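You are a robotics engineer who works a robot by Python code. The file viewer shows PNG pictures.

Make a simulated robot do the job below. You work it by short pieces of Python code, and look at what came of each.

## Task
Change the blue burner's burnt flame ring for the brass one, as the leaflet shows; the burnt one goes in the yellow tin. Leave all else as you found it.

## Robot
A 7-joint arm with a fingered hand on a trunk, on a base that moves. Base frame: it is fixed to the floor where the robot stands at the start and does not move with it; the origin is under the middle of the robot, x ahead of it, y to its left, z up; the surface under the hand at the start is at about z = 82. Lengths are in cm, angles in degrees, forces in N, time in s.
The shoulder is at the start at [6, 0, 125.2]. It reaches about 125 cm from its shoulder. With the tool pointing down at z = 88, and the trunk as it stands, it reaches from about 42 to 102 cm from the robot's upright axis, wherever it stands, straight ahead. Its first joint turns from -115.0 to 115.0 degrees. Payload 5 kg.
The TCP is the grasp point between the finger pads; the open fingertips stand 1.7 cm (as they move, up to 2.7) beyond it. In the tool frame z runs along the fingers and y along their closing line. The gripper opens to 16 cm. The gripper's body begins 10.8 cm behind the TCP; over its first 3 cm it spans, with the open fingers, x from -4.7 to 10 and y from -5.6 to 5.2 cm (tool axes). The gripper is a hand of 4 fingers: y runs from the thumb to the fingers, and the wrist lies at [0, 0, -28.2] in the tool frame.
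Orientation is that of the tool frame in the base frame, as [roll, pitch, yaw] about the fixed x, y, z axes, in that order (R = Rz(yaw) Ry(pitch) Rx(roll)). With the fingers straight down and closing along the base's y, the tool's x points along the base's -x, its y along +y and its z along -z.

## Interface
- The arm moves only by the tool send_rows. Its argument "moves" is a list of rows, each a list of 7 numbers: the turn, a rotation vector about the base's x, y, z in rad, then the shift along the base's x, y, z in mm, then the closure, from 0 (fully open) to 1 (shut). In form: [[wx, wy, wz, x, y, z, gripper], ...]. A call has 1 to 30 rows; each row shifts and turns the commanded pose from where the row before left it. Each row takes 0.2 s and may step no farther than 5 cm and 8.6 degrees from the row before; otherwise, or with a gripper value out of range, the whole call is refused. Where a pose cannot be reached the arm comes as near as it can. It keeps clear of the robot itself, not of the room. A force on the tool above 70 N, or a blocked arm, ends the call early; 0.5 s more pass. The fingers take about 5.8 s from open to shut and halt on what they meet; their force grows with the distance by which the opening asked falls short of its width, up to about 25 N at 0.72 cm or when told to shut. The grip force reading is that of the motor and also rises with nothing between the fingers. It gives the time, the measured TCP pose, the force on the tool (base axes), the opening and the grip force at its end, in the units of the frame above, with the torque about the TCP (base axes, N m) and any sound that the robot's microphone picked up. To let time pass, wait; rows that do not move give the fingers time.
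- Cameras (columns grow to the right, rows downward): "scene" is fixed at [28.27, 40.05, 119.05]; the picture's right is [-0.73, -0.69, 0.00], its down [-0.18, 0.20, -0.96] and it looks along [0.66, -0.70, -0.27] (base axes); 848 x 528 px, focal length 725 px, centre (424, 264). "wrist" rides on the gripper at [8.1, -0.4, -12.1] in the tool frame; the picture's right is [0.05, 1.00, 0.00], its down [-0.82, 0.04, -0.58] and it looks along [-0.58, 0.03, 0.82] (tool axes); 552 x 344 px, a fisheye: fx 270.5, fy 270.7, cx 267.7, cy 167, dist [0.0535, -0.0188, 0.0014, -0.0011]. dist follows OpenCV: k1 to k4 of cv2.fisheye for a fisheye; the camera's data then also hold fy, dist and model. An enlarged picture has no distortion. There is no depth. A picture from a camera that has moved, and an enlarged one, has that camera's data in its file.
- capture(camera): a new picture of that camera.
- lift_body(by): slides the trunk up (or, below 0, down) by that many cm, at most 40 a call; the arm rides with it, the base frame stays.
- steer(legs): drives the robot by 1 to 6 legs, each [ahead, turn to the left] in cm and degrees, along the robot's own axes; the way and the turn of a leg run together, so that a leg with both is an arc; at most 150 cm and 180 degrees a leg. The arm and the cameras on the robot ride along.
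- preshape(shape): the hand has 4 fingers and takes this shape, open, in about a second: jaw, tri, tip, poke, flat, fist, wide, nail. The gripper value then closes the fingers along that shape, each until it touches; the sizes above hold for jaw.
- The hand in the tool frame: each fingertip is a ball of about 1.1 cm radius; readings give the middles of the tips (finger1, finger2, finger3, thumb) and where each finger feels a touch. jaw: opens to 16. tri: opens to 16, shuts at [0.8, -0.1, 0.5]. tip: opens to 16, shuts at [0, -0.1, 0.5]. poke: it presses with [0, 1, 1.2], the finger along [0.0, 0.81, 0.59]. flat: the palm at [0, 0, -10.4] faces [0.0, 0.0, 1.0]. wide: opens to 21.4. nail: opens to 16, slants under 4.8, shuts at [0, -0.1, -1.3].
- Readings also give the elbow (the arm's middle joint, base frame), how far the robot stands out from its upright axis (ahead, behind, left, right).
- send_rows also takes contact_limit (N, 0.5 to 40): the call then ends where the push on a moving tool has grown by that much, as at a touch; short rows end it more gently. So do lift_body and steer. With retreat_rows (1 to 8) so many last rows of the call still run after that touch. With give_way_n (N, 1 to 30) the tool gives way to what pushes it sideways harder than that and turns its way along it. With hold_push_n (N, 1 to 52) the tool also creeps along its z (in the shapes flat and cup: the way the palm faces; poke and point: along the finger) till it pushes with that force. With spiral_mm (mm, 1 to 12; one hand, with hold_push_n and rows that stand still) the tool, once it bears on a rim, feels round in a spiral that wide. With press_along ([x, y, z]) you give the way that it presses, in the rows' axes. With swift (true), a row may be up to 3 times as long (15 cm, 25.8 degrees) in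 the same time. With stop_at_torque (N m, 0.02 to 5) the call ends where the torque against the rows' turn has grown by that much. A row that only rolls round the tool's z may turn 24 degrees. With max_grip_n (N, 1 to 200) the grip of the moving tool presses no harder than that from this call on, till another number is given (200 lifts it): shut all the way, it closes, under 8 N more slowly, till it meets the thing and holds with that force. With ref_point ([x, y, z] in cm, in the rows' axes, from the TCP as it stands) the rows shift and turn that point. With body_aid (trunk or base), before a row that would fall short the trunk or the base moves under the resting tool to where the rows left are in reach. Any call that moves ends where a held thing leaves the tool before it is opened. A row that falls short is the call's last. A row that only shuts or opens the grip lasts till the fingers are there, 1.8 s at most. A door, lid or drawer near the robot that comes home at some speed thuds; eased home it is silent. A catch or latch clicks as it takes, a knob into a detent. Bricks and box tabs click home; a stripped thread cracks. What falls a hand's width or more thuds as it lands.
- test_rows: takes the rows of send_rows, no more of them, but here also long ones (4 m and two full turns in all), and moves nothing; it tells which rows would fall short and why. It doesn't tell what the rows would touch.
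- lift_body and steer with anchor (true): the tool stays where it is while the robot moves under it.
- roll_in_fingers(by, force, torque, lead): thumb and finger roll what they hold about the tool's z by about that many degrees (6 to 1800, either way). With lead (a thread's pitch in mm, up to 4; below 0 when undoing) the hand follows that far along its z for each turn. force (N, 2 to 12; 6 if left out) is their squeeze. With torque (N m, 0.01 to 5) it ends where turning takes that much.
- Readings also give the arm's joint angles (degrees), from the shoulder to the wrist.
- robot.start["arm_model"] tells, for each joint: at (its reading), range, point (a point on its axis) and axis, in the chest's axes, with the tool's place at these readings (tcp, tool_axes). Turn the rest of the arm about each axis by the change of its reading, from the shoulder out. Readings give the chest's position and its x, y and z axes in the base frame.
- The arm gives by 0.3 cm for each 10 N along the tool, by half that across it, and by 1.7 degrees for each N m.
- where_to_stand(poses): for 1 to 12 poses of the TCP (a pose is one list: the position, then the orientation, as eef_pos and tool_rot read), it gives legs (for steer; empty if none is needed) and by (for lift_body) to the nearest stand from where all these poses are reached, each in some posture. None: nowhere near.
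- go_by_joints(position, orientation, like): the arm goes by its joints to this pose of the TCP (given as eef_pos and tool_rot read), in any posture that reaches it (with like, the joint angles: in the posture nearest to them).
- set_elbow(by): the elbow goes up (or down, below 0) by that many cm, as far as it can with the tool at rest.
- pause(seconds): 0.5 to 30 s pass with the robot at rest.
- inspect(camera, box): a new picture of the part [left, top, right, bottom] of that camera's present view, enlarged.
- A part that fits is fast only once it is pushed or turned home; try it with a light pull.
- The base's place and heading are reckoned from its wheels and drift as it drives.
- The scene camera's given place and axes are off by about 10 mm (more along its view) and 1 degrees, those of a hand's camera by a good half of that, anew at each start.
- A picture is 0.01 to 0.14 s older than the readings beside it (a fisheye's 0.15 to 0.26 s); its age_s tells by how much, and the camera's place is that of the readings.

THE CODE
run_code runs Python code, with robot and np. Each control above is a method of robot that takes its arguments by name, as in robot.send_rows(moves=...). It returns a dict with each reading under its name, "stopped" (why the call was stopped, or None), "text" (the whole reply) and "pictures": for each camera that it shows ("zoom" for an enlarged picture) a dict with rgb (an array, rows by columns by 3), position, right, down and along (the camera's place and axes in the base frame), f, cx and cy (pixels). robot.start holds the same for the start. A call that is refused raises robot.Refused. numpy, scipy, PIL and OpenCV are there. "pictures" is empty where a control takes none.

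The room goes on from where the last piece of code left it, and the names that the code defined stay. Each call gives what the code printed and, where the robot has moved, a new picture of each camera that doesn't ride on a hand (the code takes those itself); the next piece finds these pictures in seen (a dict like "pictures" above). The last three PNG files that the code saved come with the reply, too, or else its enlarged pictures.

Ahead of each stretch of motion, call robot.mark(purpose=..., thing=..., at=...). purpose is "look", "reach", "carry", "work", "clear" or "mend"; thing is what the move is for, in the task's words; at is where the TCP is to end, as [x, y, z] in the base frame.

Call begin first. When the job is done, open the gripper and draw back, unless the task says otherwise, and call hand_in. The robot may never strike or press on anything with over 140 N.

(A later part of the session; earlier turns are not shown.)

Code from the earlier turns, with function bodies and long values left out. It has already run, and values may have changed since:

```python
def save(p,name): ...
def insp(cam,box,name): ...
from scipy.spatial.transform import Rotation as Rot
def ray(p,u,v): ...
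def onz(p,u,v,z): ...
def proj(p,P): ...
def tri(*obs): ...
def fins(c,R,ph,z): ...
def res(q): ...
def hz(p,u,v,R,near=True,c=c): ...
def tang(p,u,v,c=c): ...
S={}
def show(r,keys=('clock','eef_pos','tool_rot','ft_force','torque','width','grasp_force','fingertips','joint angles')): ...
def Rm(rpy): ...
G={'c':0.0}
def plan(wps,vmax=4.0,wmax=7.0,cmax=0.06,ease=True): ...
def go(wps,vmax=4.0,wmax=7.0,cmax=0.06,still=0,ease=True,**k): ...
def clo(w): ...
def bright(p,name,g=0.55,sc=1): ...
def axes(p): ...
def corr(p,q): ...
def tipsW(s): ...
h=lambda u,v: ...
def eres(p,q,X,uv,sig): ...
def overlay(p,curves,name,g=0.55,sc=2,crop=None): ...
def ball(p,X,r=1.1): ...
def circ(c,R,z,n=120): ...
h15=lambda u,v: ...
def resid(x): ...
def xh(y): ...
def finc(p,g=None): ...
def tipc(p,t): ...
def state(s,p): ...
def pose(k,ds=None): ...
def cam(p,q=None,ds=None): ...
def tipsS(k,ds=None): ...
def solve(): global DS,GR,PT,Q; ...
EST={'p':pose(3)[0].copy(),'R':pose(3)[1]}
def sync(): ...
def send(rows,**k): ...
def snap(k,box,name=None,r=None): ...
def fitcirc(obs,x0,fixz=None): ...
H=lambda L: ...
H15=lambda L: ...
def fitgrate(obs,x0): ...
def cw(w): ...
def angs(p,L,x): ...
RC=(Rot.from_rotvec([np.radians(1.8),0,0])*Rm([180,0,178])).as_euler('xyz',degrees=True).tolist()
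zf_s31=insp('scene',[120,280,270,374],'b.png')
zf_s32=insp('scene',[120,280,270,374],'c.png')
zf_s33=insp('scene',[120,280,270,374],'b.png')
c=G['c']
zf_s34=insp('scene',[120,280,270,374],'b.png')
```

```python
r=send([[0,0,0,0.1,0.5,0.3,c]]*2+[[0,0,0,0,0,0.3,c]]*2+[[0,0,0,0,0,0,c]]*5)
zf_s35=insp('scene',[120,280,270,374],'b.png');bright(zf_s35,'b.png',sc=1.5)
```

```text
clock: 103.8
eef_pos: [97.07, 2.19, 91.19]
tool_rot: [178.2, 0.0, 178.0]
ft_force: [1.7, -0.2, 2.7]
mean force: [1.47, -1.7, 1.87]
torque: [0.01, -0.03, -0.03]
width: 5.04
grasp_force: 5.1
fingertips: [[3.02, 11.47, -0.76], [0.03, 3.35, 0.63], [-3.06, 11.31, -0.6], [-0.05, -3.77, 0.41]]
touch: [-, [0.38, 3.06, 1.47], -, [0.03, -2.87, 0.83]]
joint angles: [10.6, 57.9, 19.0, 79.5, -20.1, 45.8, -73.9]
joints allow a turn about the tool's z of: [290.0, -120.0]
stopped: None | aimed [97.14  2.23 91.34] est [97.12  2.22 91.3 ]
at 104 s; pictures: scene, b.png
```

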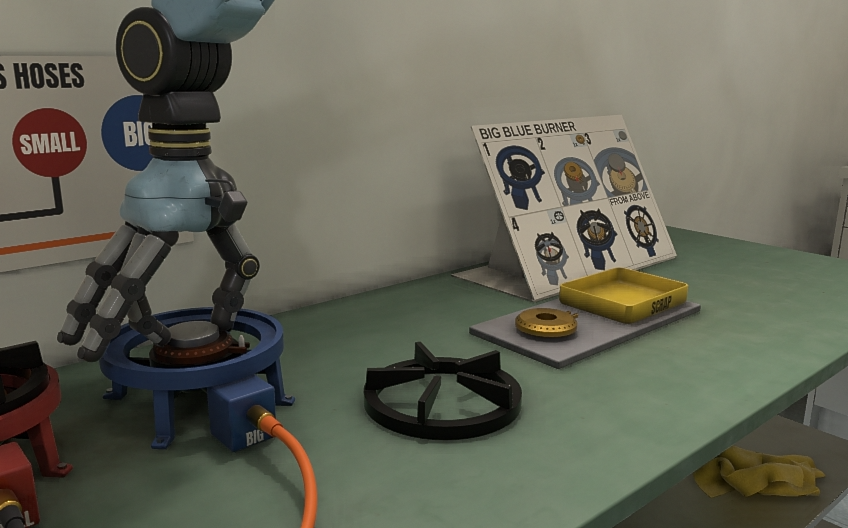

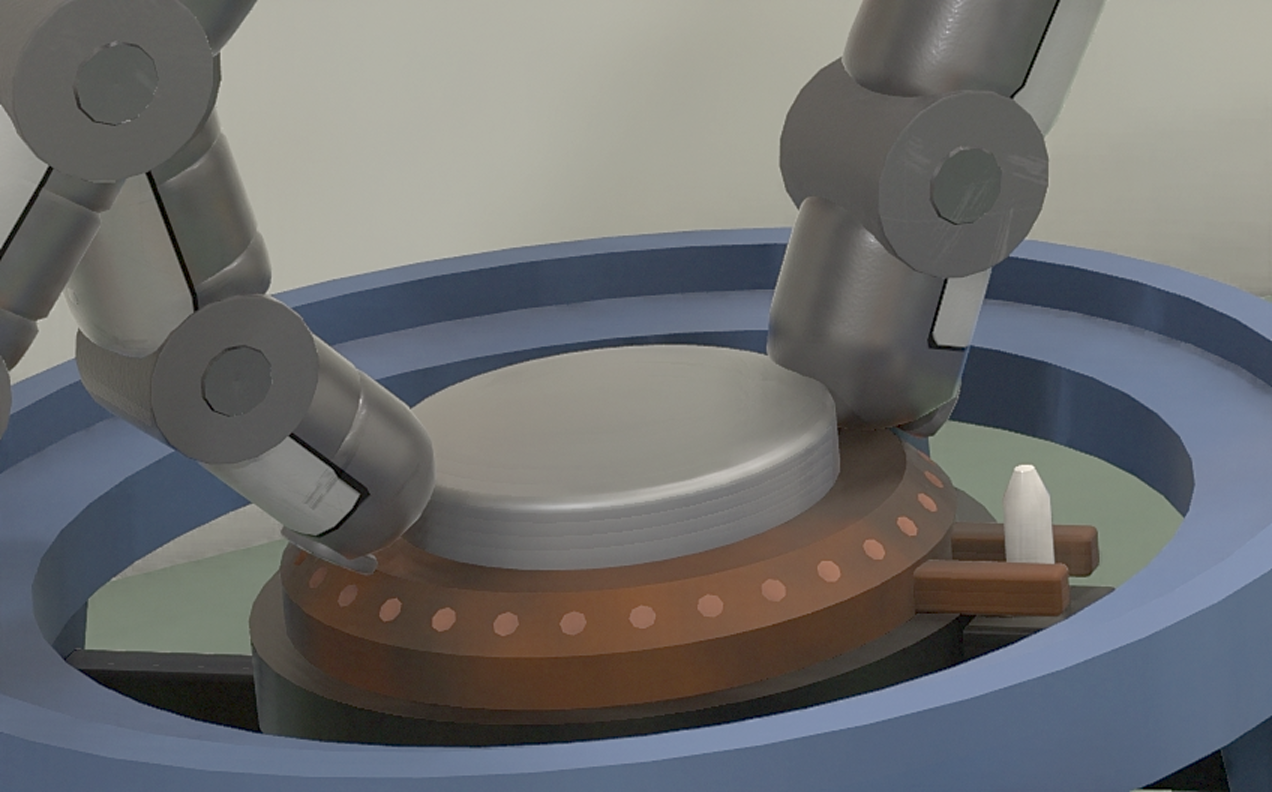

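```python
r=send([[0,0,0,0.15,-0.25,0.3,c]]*2+[[0,0,0,0,0,0.3,c]]*1+[[0,0,0,0,0,0,c]]*6)
zf_s36=insp('scene',[120,280,270,374],'b.png');bright(zf_s36,'b.png',sc=1.5)
```

```text
clock: 106.1
eef_pos: [97.25, 2.16, 91.21]
tool_rot: [178.2, 0.0, 178.0]
ft_force: [-0.5, -2.3, 0.1]
mean force: [-0.53, -2.15, -0.27]
torque: [0.04, -0.02, 0.06]
width: 4.66
grasp_force: 13.8
fingertips: [[3.05, 9.66, 0.28], [-0.08, 3.3, 0.57], [-3.0, 9.65, 0.28], [0.03, -3.59, 0.4]]
touch: [-, [-0.07, 2.58, 0.96], -, [-0.01, -2.75, 0.61]]
joint angles: [10.7, 57.9, 19.0, 79.4, -20.1, 45.9, -74.0]
joints allow a turn about the tool's z of: [290.0, -120.0]
stopped: None | aimed [97.15  2.17 91.39] est [97.18  2.16 91.33]
at 106 s; pictures: scene, b.png
```

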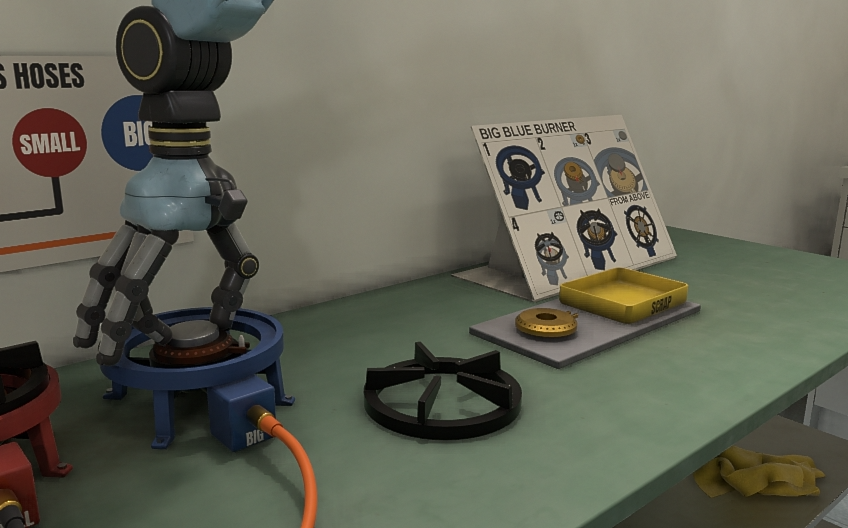

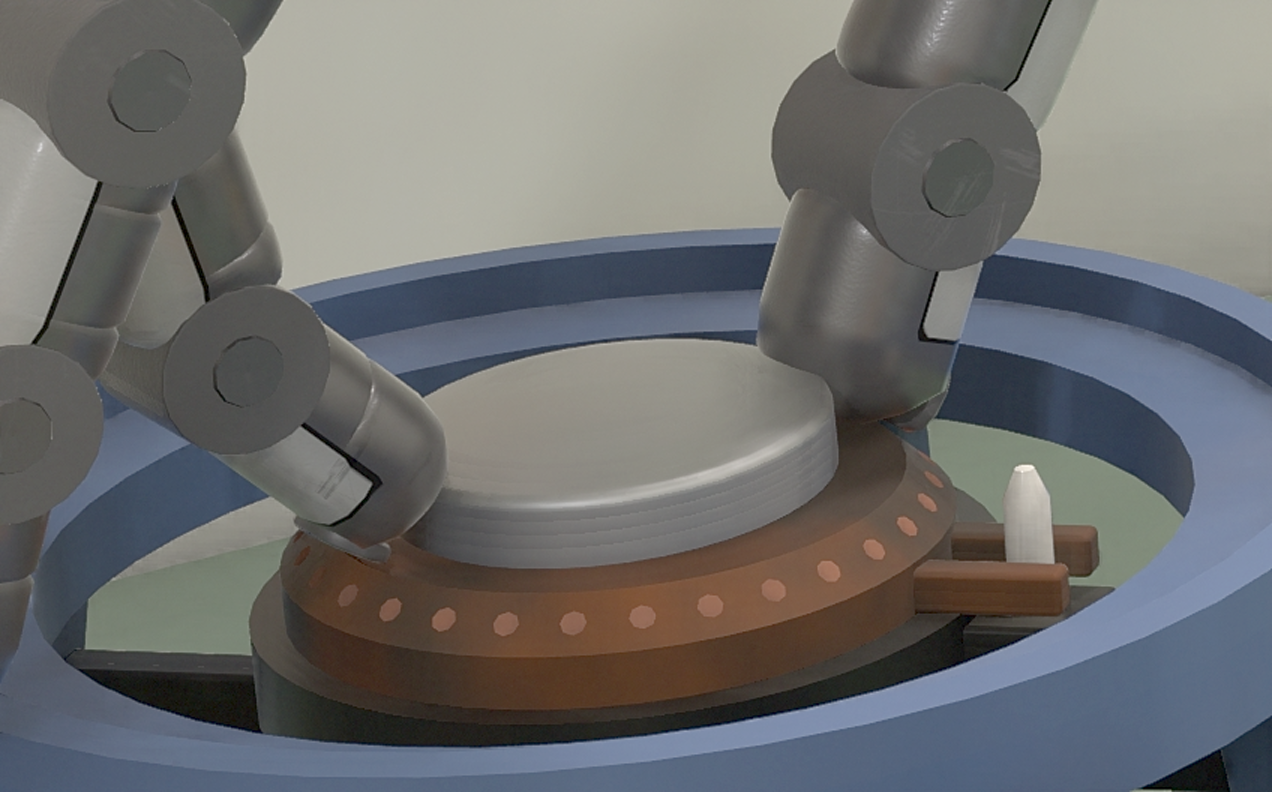

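```python
r=send([[0,0,0,0,-0.9,0,c]]+[[0,0,0,0,-0.1,0.6,c]]*2+[[0,0,0,0,0,0,c]]*5)
zf_s37=insp('scene',[120,280,270,374],'b.png');bright(zf_s37,'b.png',sc=1.5)
```

```text
clock: 108.1
eef_pos: [97.06, 2.04, 91.75]
tool_rot: [177.9, 0.1, 178.1]
ft_force: [-1.6, -2.6, 7.4]
mean force: [-0.61, -1.46, 5.75]
torque: [0.18, -0.01, 0.0]
width: 4.35
grasp_force: 13.9
fingertips: [[3.05, 9.66, 0.28], [0.02, 2.88, 0.49], [-3.0, 9.66, 0.31], [0.03, -3.56, 0.38]]
touch: [-, [-0.11, 2.47, 1.4], -, [-0.03, -2.59, 0.67]]
joint angles: [11.0, 57.6, 19.4, 79.4, -19.9, 46.1, -74.3]
joints allow a turn about the tool's z of: [290.0, -120.0]
stopped: None | aimed [97.18  2.05 91.45] est [97.14  2.05 91.54]
at 108 s; pictures: scene, b.png
```

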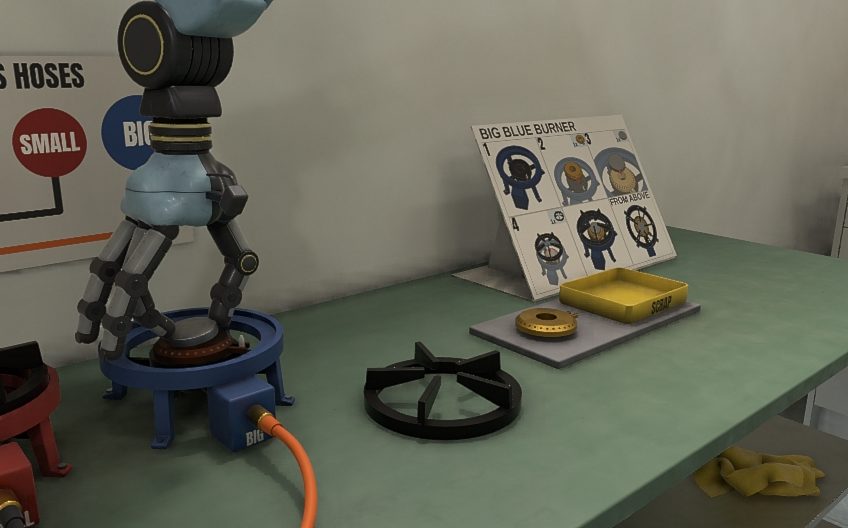

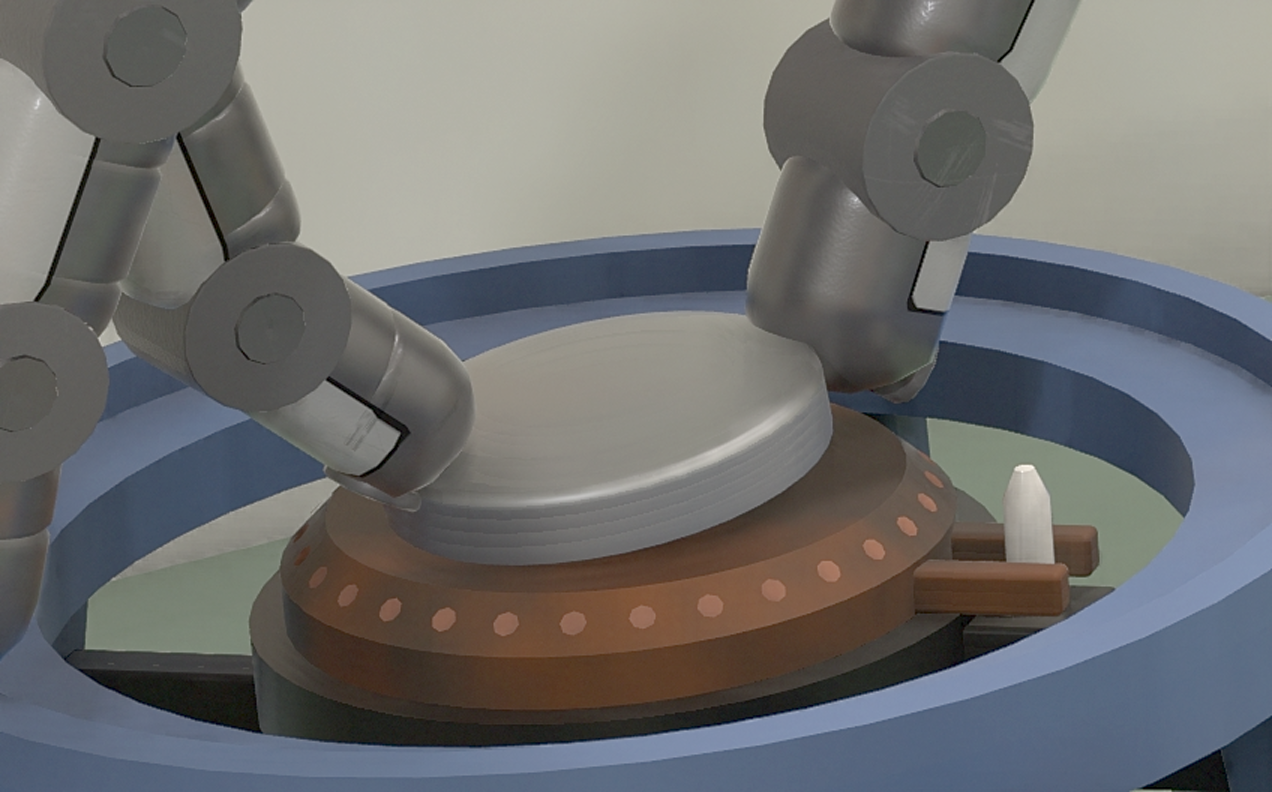

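```python
robot.mark(purpose='mend',thing='burner cap',at=[97.1,1.8,92.0])
r=robot.send_rows(moves=[[float(np.radians(-1.0)),0,0,0,-0.25,-0.1,c]]*5+[[0,0,0,0,0,0,c]]*3,ref_point=[0,2.75,-2.2]);show(r);G['last']={k:v for k,v in r.items() if k!='pictures'}
EST['p']=np.array(r['eef_pos']);EST['R']=Rm(r['tool_rot']);sync()
zf_s38=insp('scene',[120,280,270,374],'b.png');bright(zf_s38,'b.png',sc=1.5)
zc38=snap(38,[160,60,380,270],'a.png')
```

```text
clock: 109.8
eef_pos: [97.14, 2.29, 91.91]
tool_rot: [-177.3, 0.0, 178.0]
ft_force: [0.5, -1.3, 9.0]
mean force: [0.25, -1.22, 8.96]
torque: [0.25, -0.02, -0.02]
width: 4.4
grasp_force: 13.9
shape: tip
fingertips: [[2.98, 9.47, 0.54], [0.02, 2.88, 0.49], [-3.02, 9.47, 0.55], [0.03, -3.56, 0.38]]
touch: [-, [-0.07, 2.65, 1.41], -, [-0.01, -2.49, 0.68]]
joint angles: [7.2, 57.1, 16.0, 79.1, -22.3, 47.2, -70.7]
elbow: [61.97, -4.54, 148.84]
joints allow a turn about the tool's z of: [290.0, -120.0]
trunk travel left (down, up): [-60.7, 38.3]
robot x, y, heading: [12.01, -0.05, 0.0]
stands out: [91.7, 31.0, 35.0, 35.0]
chest position: [11.78, -0.0, 125.19]
chest axes: [[1.0, 0.0006, 0.0003], [-0.0006, 1.0, 0.0], [-0.0003, 0.0, 1.0]]
at 110 s; pictures: scene, b.png, a.png
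```

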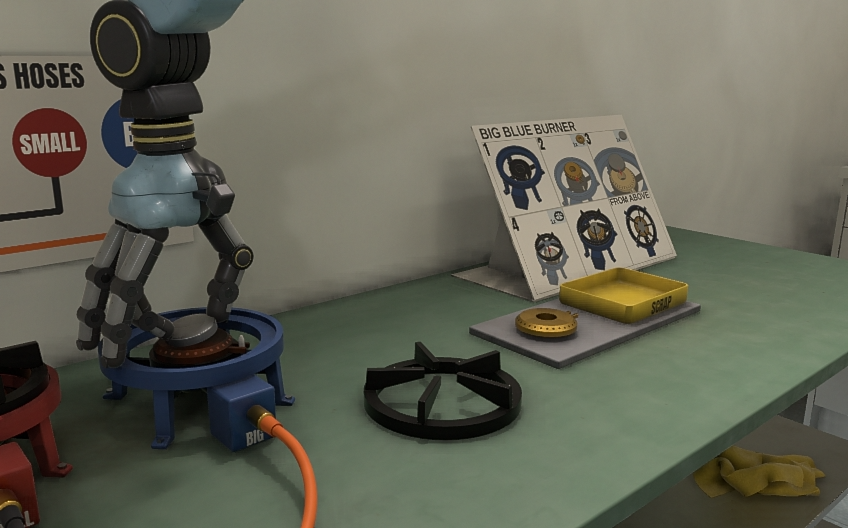

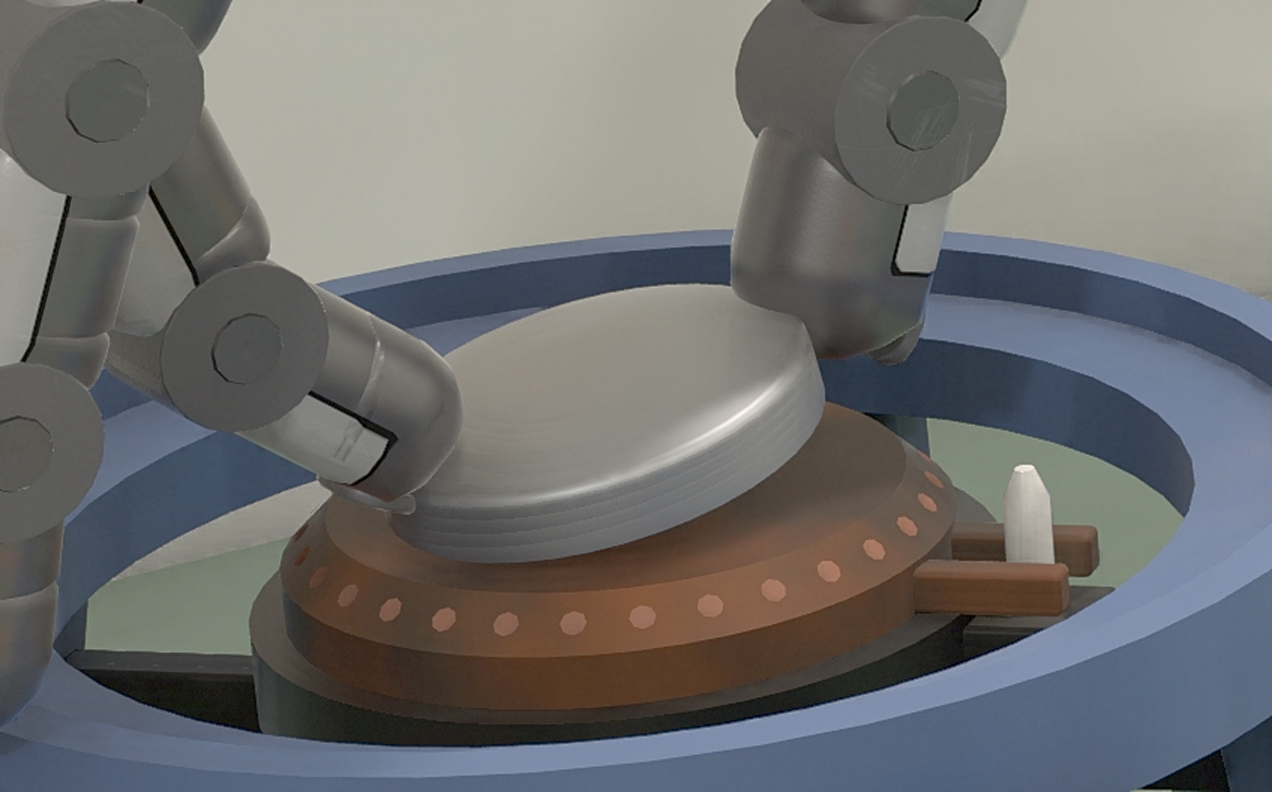

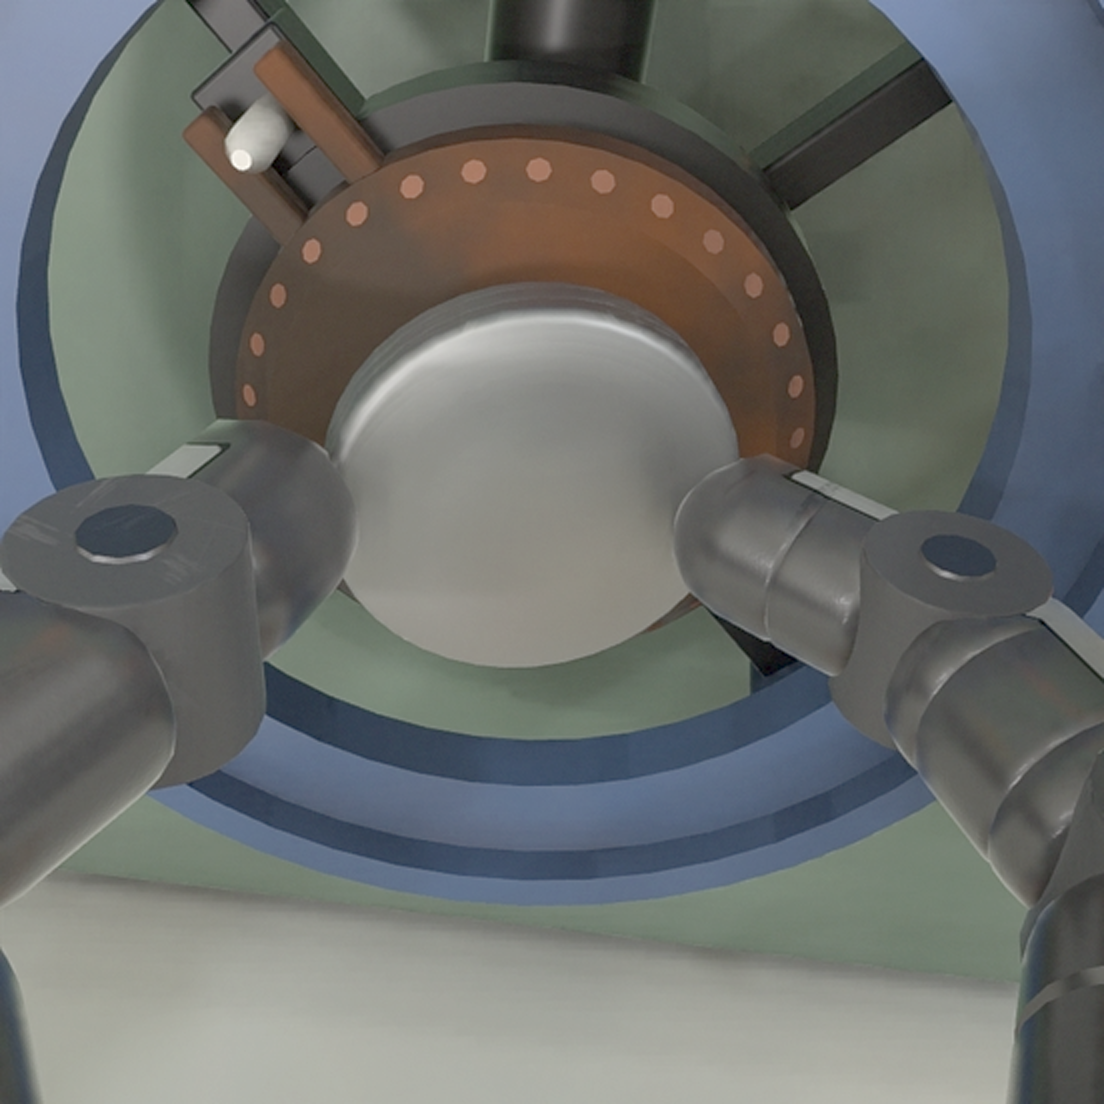

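```python
def raw(rows,**k):
    r=robot.send_rows(moves=rows,**k);G['c']=rows[-1][6];G['last']={kk:v for kk,v in r.items() if kk!='pictures'};S.update(G['last'])
    print('\n'.join(l for l in r['text'].split('\n') if not l.startswith(('elbow','trunk','robot x','stands','chest','shape'))),'\n')
    EST['p']=np.array(r['eef_pos']);EST['R']=Rm(r['tool_rot']);sync();return r
r=raw([[float(np.radians(-1.2)),0,0,0,-0.3,0.1,c]]*5,ref_point=[0,2.55,-2.4],max_grip_n=9)
zf_s39=insp('scene',[120,280,270,374],'c.png');bright(zf_s39,'c.png',sc=1.5)
if not r['stopped']:
    r=raw([[0,0,0,0,-1.5,0,c]]*7,contact_limit=7)
zf_s40=insp('scene',[120,280,270,374],'b.png');bright(zf_s40,'b.png',sc=1.5)
zc40=snap(40,[160,60,380,270],'a.png')
```

```text
clock: 111.3
eef_pos: [97.3, 2.32, 92.28]
tool_rot: [-171.0, 0.5, 178.1]
ft_force: [-1.7, 2.0, 7.3]
torque: [0.29, 0.01, 0.02]
width: 4.31
grasp_force: 8.8
fingertips: [[2.98, 9.47, 0.54], [0.02, 2.88, 0.49], [-3.02, 9.47, 0.55], [0.03, -3.56, 0.38]]
touch: [[2.95, 8.79, 1.25], [-0.15, 2.62, 1.45], -, [-0.01, -2.58, 0.67]]
joint angles: [2.3, 56.7, 11.9, 78.9, -25.5, 48.4, -66.1]
joints allow a turn about the tool's z of: [290.0, -120.0] 

clock: 113.1
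eef_pos: [97.18, 1.65, 92.18]
tool_rot: [-171.6, 0.6, 178.3]
ft_force: [-0.1, 5.2, 8.3]
torque: [0.56, -0.02, -0.02]
width: 4.22
grasp_force: 8.9
fingertips: [[2.98, 9.9, 0.34], [-0.05, 3.01, 0.48], [-3.02, 9.7, 0.43], [0.0, -3.4, 0.4]]
touch: [[2.94, 9.56, 1.24], [-0.04, 2.65, 1.46], [-2.91, 9.39, 1.23], [-0.03, -2.41, 0.66]]
joint angles: [3.3, 56.5, 12.2, 79.1, -25.3, 48.0, -67.0]
joints allow a turn about the tool's z of: [290.0, -120.0]
at 113 s; pictures: scene, c.png, b.png, a.png
```

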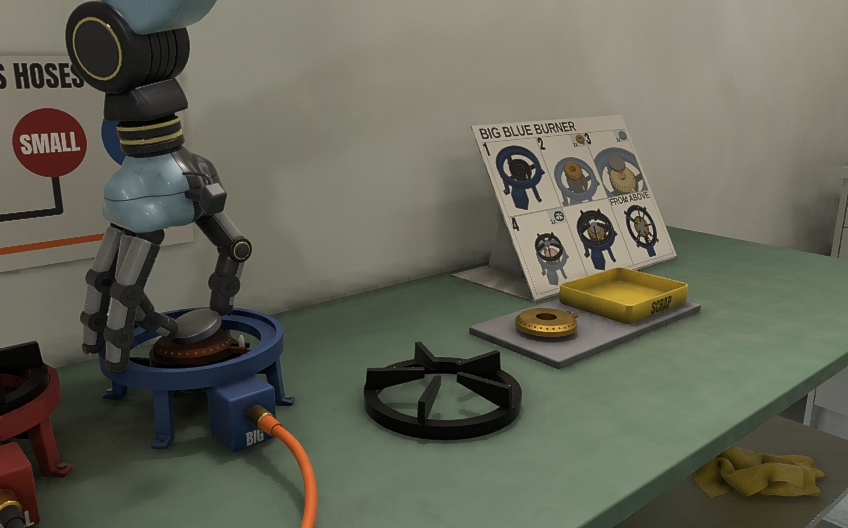

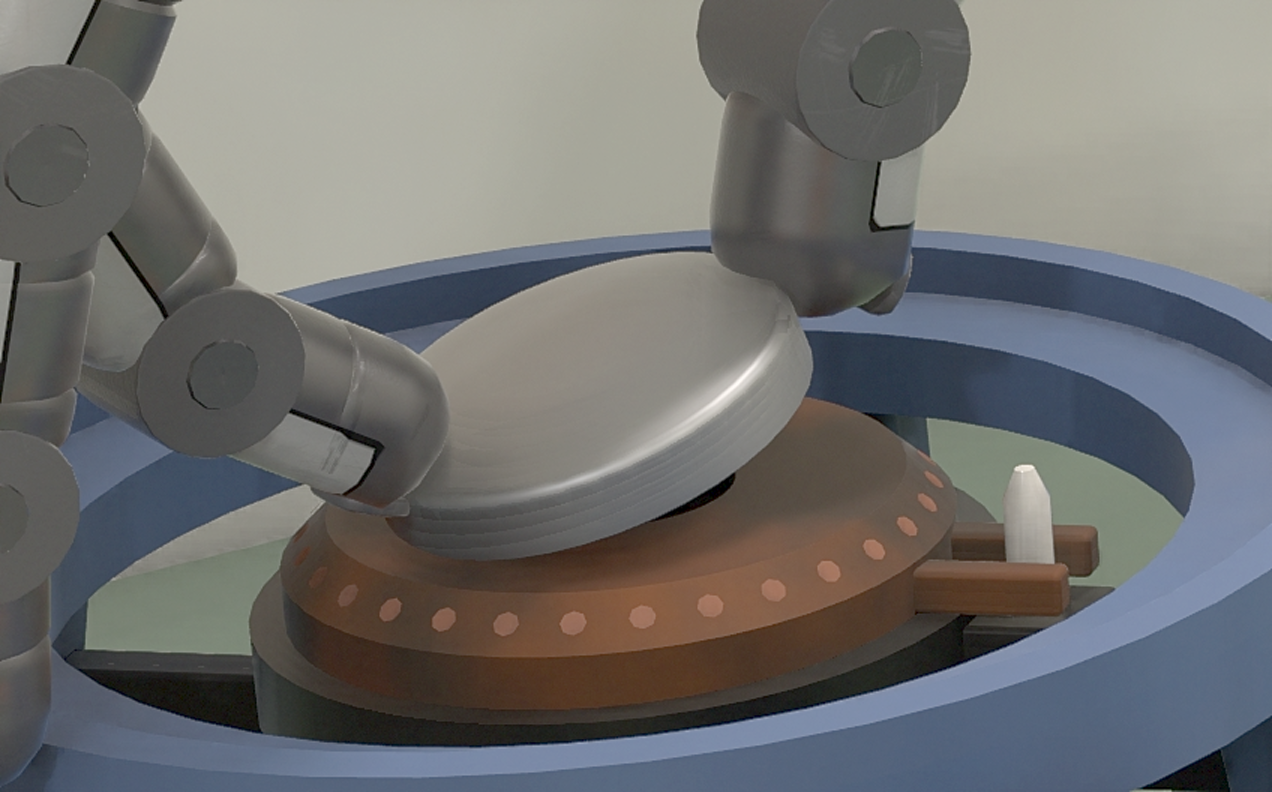

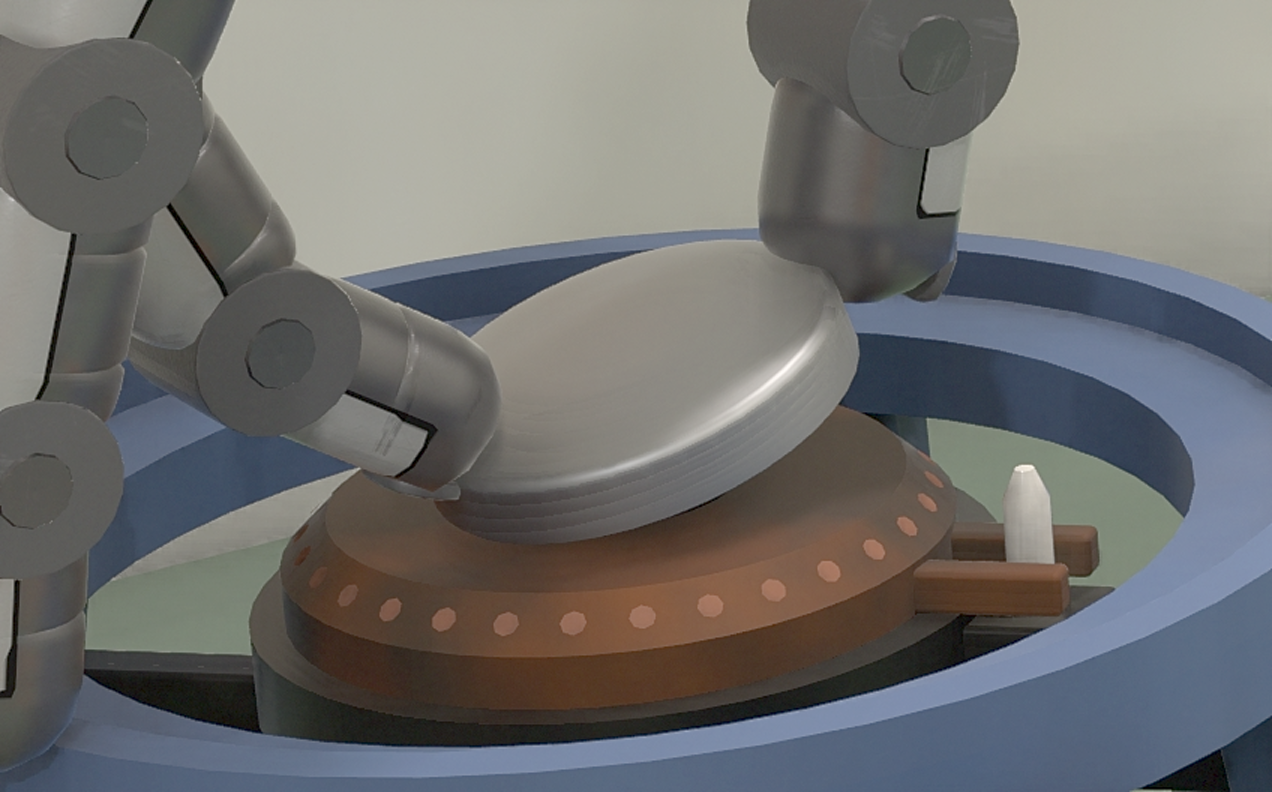

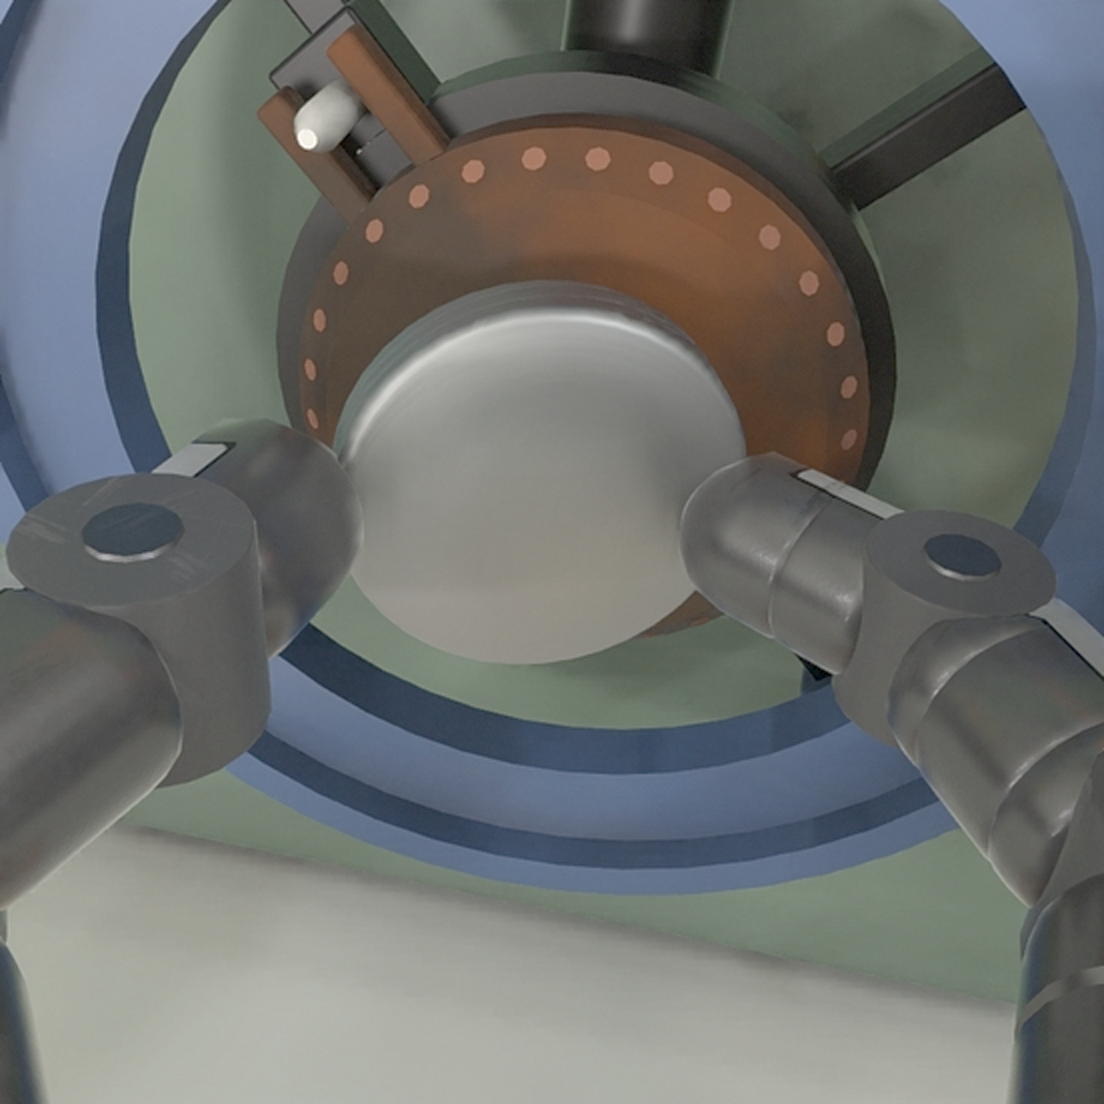

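```python
robot.mark(purpose='mend',thing='burner cap',at=[97.1,0.6,92.0])
r=raw([[float(np.radians(0.6)),0,0,0,-1.0,0,c]]*5,ref_point=[0,2.3,-2.55],contact_limit=7)
zf_s41=insp('scene',[120,280,270,374],'c.png');bright(zf_s41,'c.png',sc=1.5)
if not r['stopped']:
    r=raw([[float(np.radians(0.9)),0,0,0,0,0,c]]*8+[[0,0,0,0,0,0,c]]*2,ref_point=[0,0.6,-2.55],hold_push_n=6)
zf_s42=insp('scene',[120,280,270,374],'b.png');bright(zf_s42,'b.png',sc=1.5)
zc42=snap(42,[160,60,380,270],'a.png')
```

```text
clock: 114.4
eef_pos: [97.24, 1.03, 92.3]
tool_rot: [-174.2, 0.5, 178.0]
ft_force: [-0.3, 5.4, 11.8]
torque: [0.26, -0.03, 0.0]
width: 4.2
grasp_force: 9.5
fingertips: [[3.0, 9.53, 0.52], [0.0, 3.12, 0.59], [-3.0, 9.41, 0.38], [0.07, -3.13, 0.22]]
touch: [-, [-0.11, 2.85, 1.41], -, [-0.06, -2.21, 0.71]]
joint angles: [5.7, 56.6, 13.9, 79.3, -23.9, 47.5, -69.2]
joints allow a turn about the tool's z of: [290.0, -120.0] 

clock: 116.6
eef_pos: [97.28, 0.53, 92.3]
tool_rot: [179.0, 0.1, 178.0]
ft_force: [0.6, 3.9, 6.1]
mean force: [0.32, 4.21, 6.67]
torque: [0.14, -0.01, 0.06]
width: 4.26
grasp_force: 8.8
fingertips: [[3.0, 9.53, 0.52], [0.02, 3.13, 0.67], [-2.97, 9.45, 0.53], [0.07, -3.13, 0.22]]
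touch: [-, [-0.25, 2.88, 1.59], -, [-0.01, -2.22, 0.7]]
joint angles: [11.3, 57.1, 18.6, 79.3, -20.2, 46.7, -74.7]
joints allow a turn about the tool's z of: [300.0, -120.0]
at 117 s; pictures: scene, c.png, b.png, a.png
```

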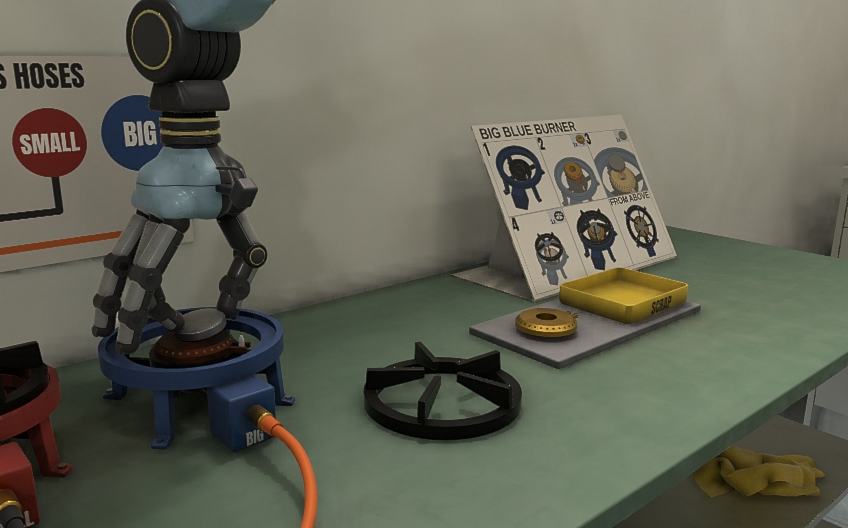

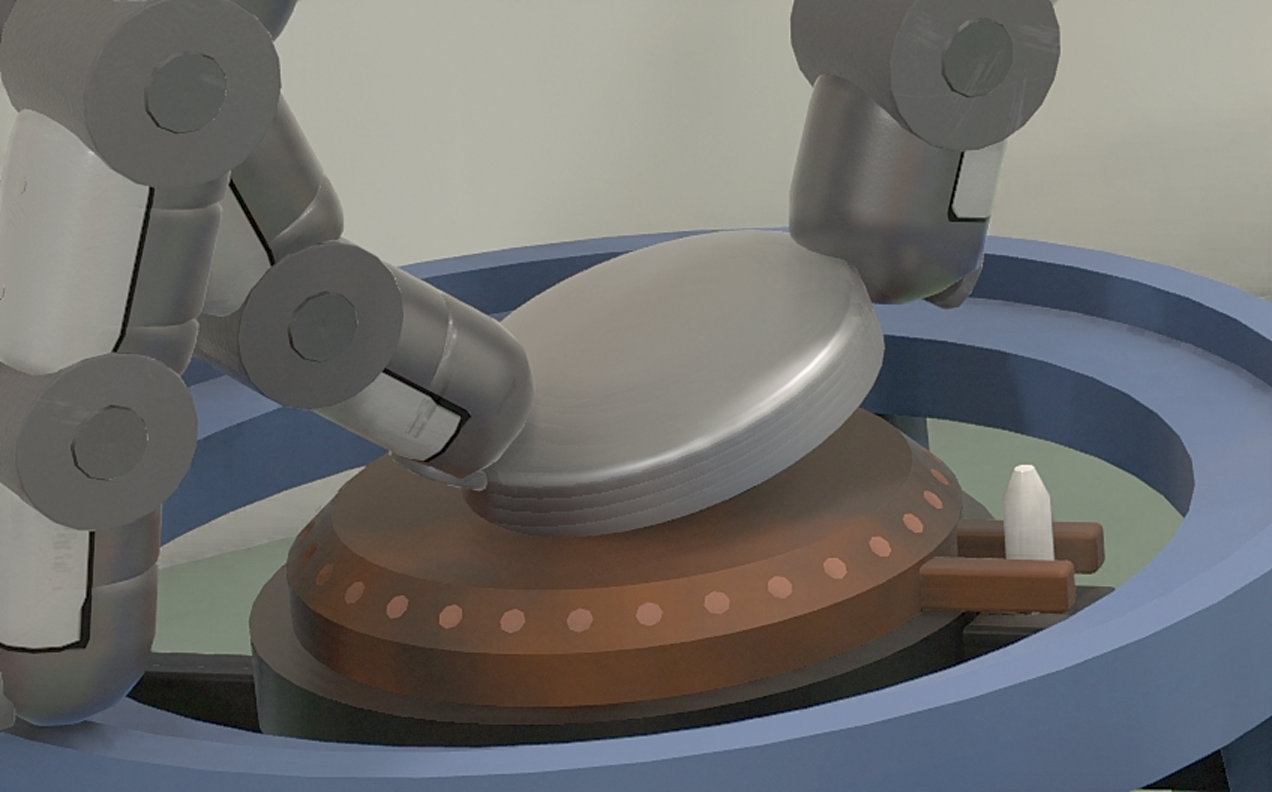

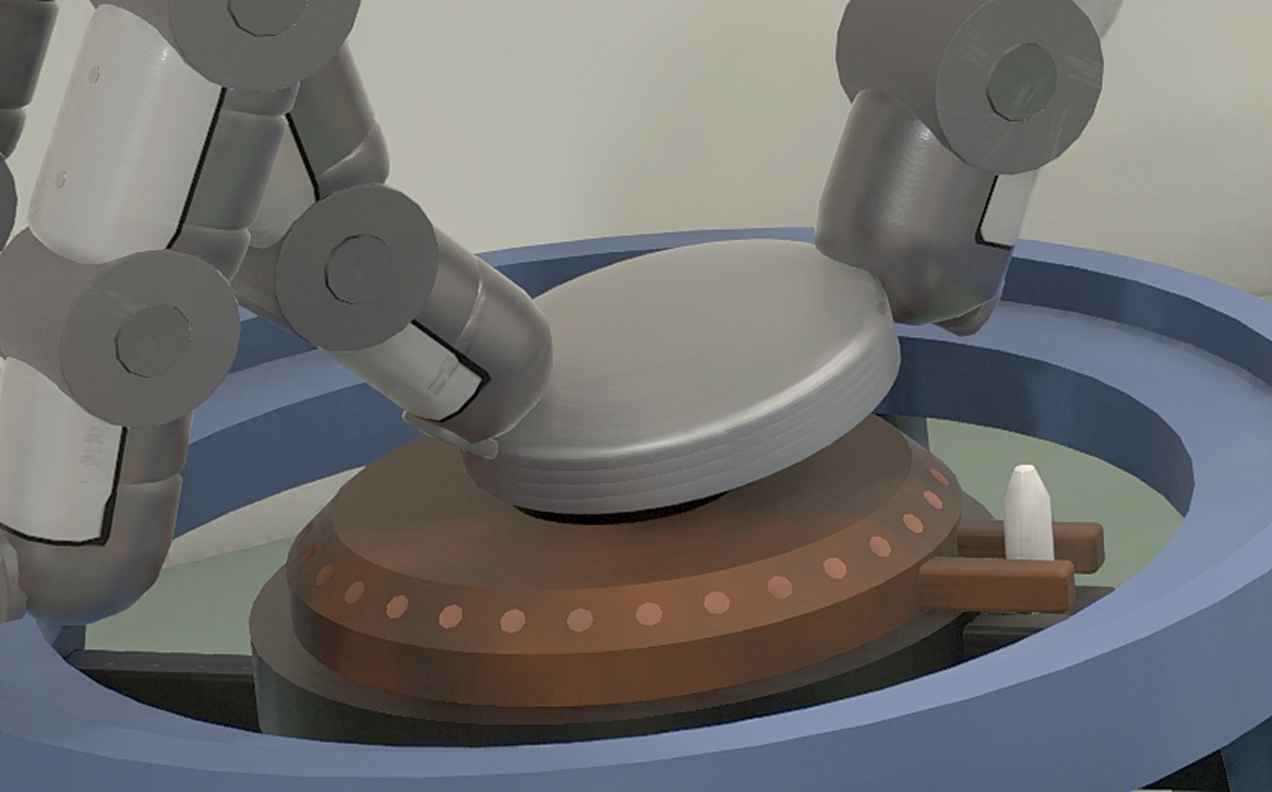

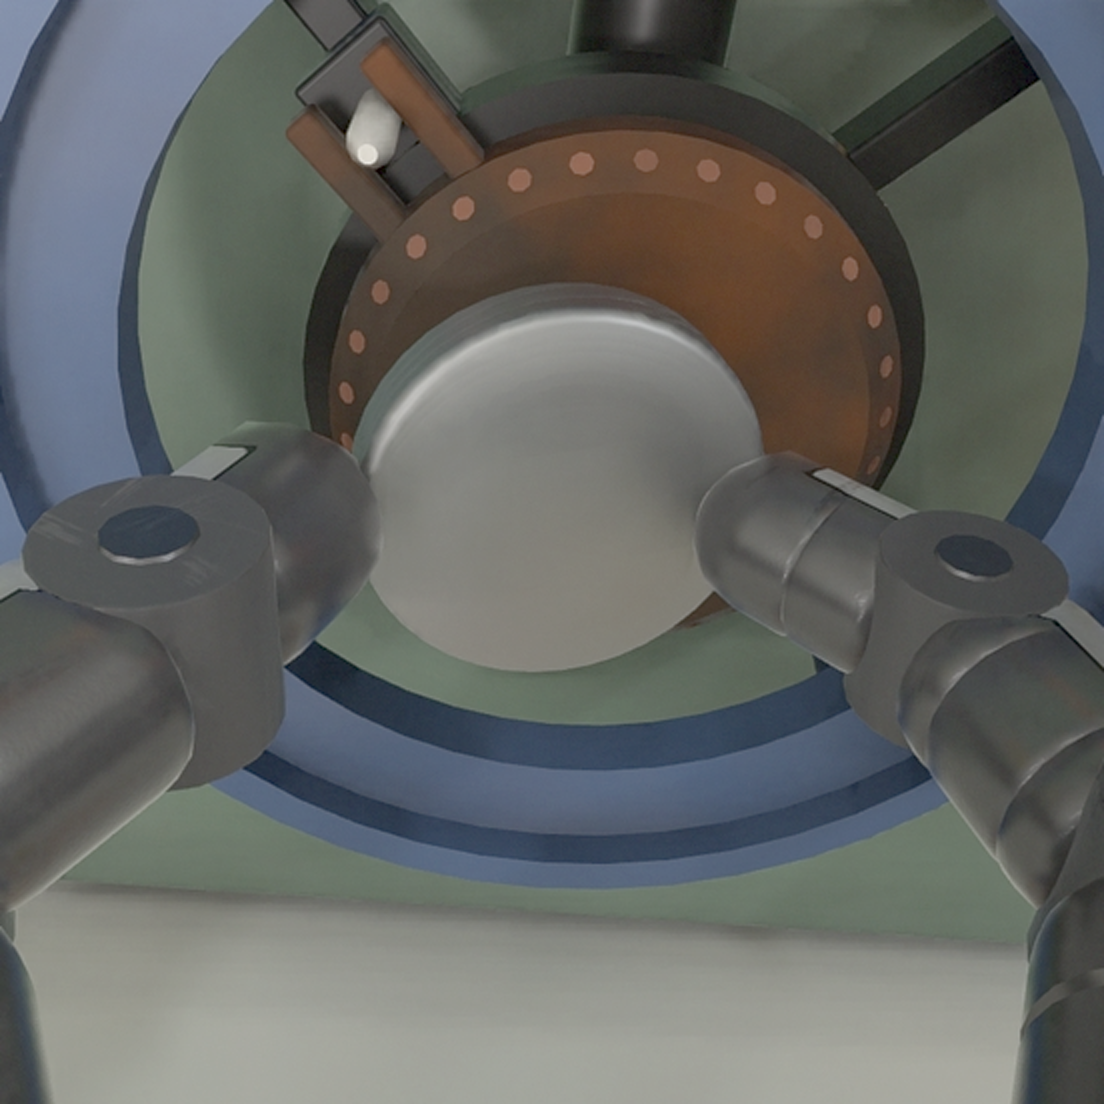

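```python
r=raw([[float(np.radians(0.95)),0,0,0,-0.25,0,c]]*9+[[0,0,0,0,0,0,c]]*1,ref_point=[0,0.7,-2.7],hold_push_n=7)
zf_s43=insp('scene',[120,280,270,374],'b.png');bright(zf_s43,'b.png',sc=1.5)
zc43=snap(43,[160,60,380,270],'a.png')
```

```text
clock: 118.8
eef_pos: [97.4, -0.1, 92.1]
tool_rot: [170.5, -0.2, 178.2]
ft_force: [0.4, 2.0, 8.5]
torque: [0.14, 0.01, -0.04]
width: 4.23
grasp_force: 9.5
fingertips: [[3.0, 9.53, 0.52], [0.02, 3.13, 0.67], [-2.97, 9.45, 0.53], [0.07, -3.13, 0.22]]
touch: [-, [-0.16, 2.88, 1.59], -, [0.07, -2.19, 0.69]]
joint angles: [18.2, 58.8, 24.7, 79.0, -15.9, 46.4, -81.6]
joints allow a turn about the tool's z of: [300.0, -110.0]
at 119 s; pictures: scene, b.png, a.png
```

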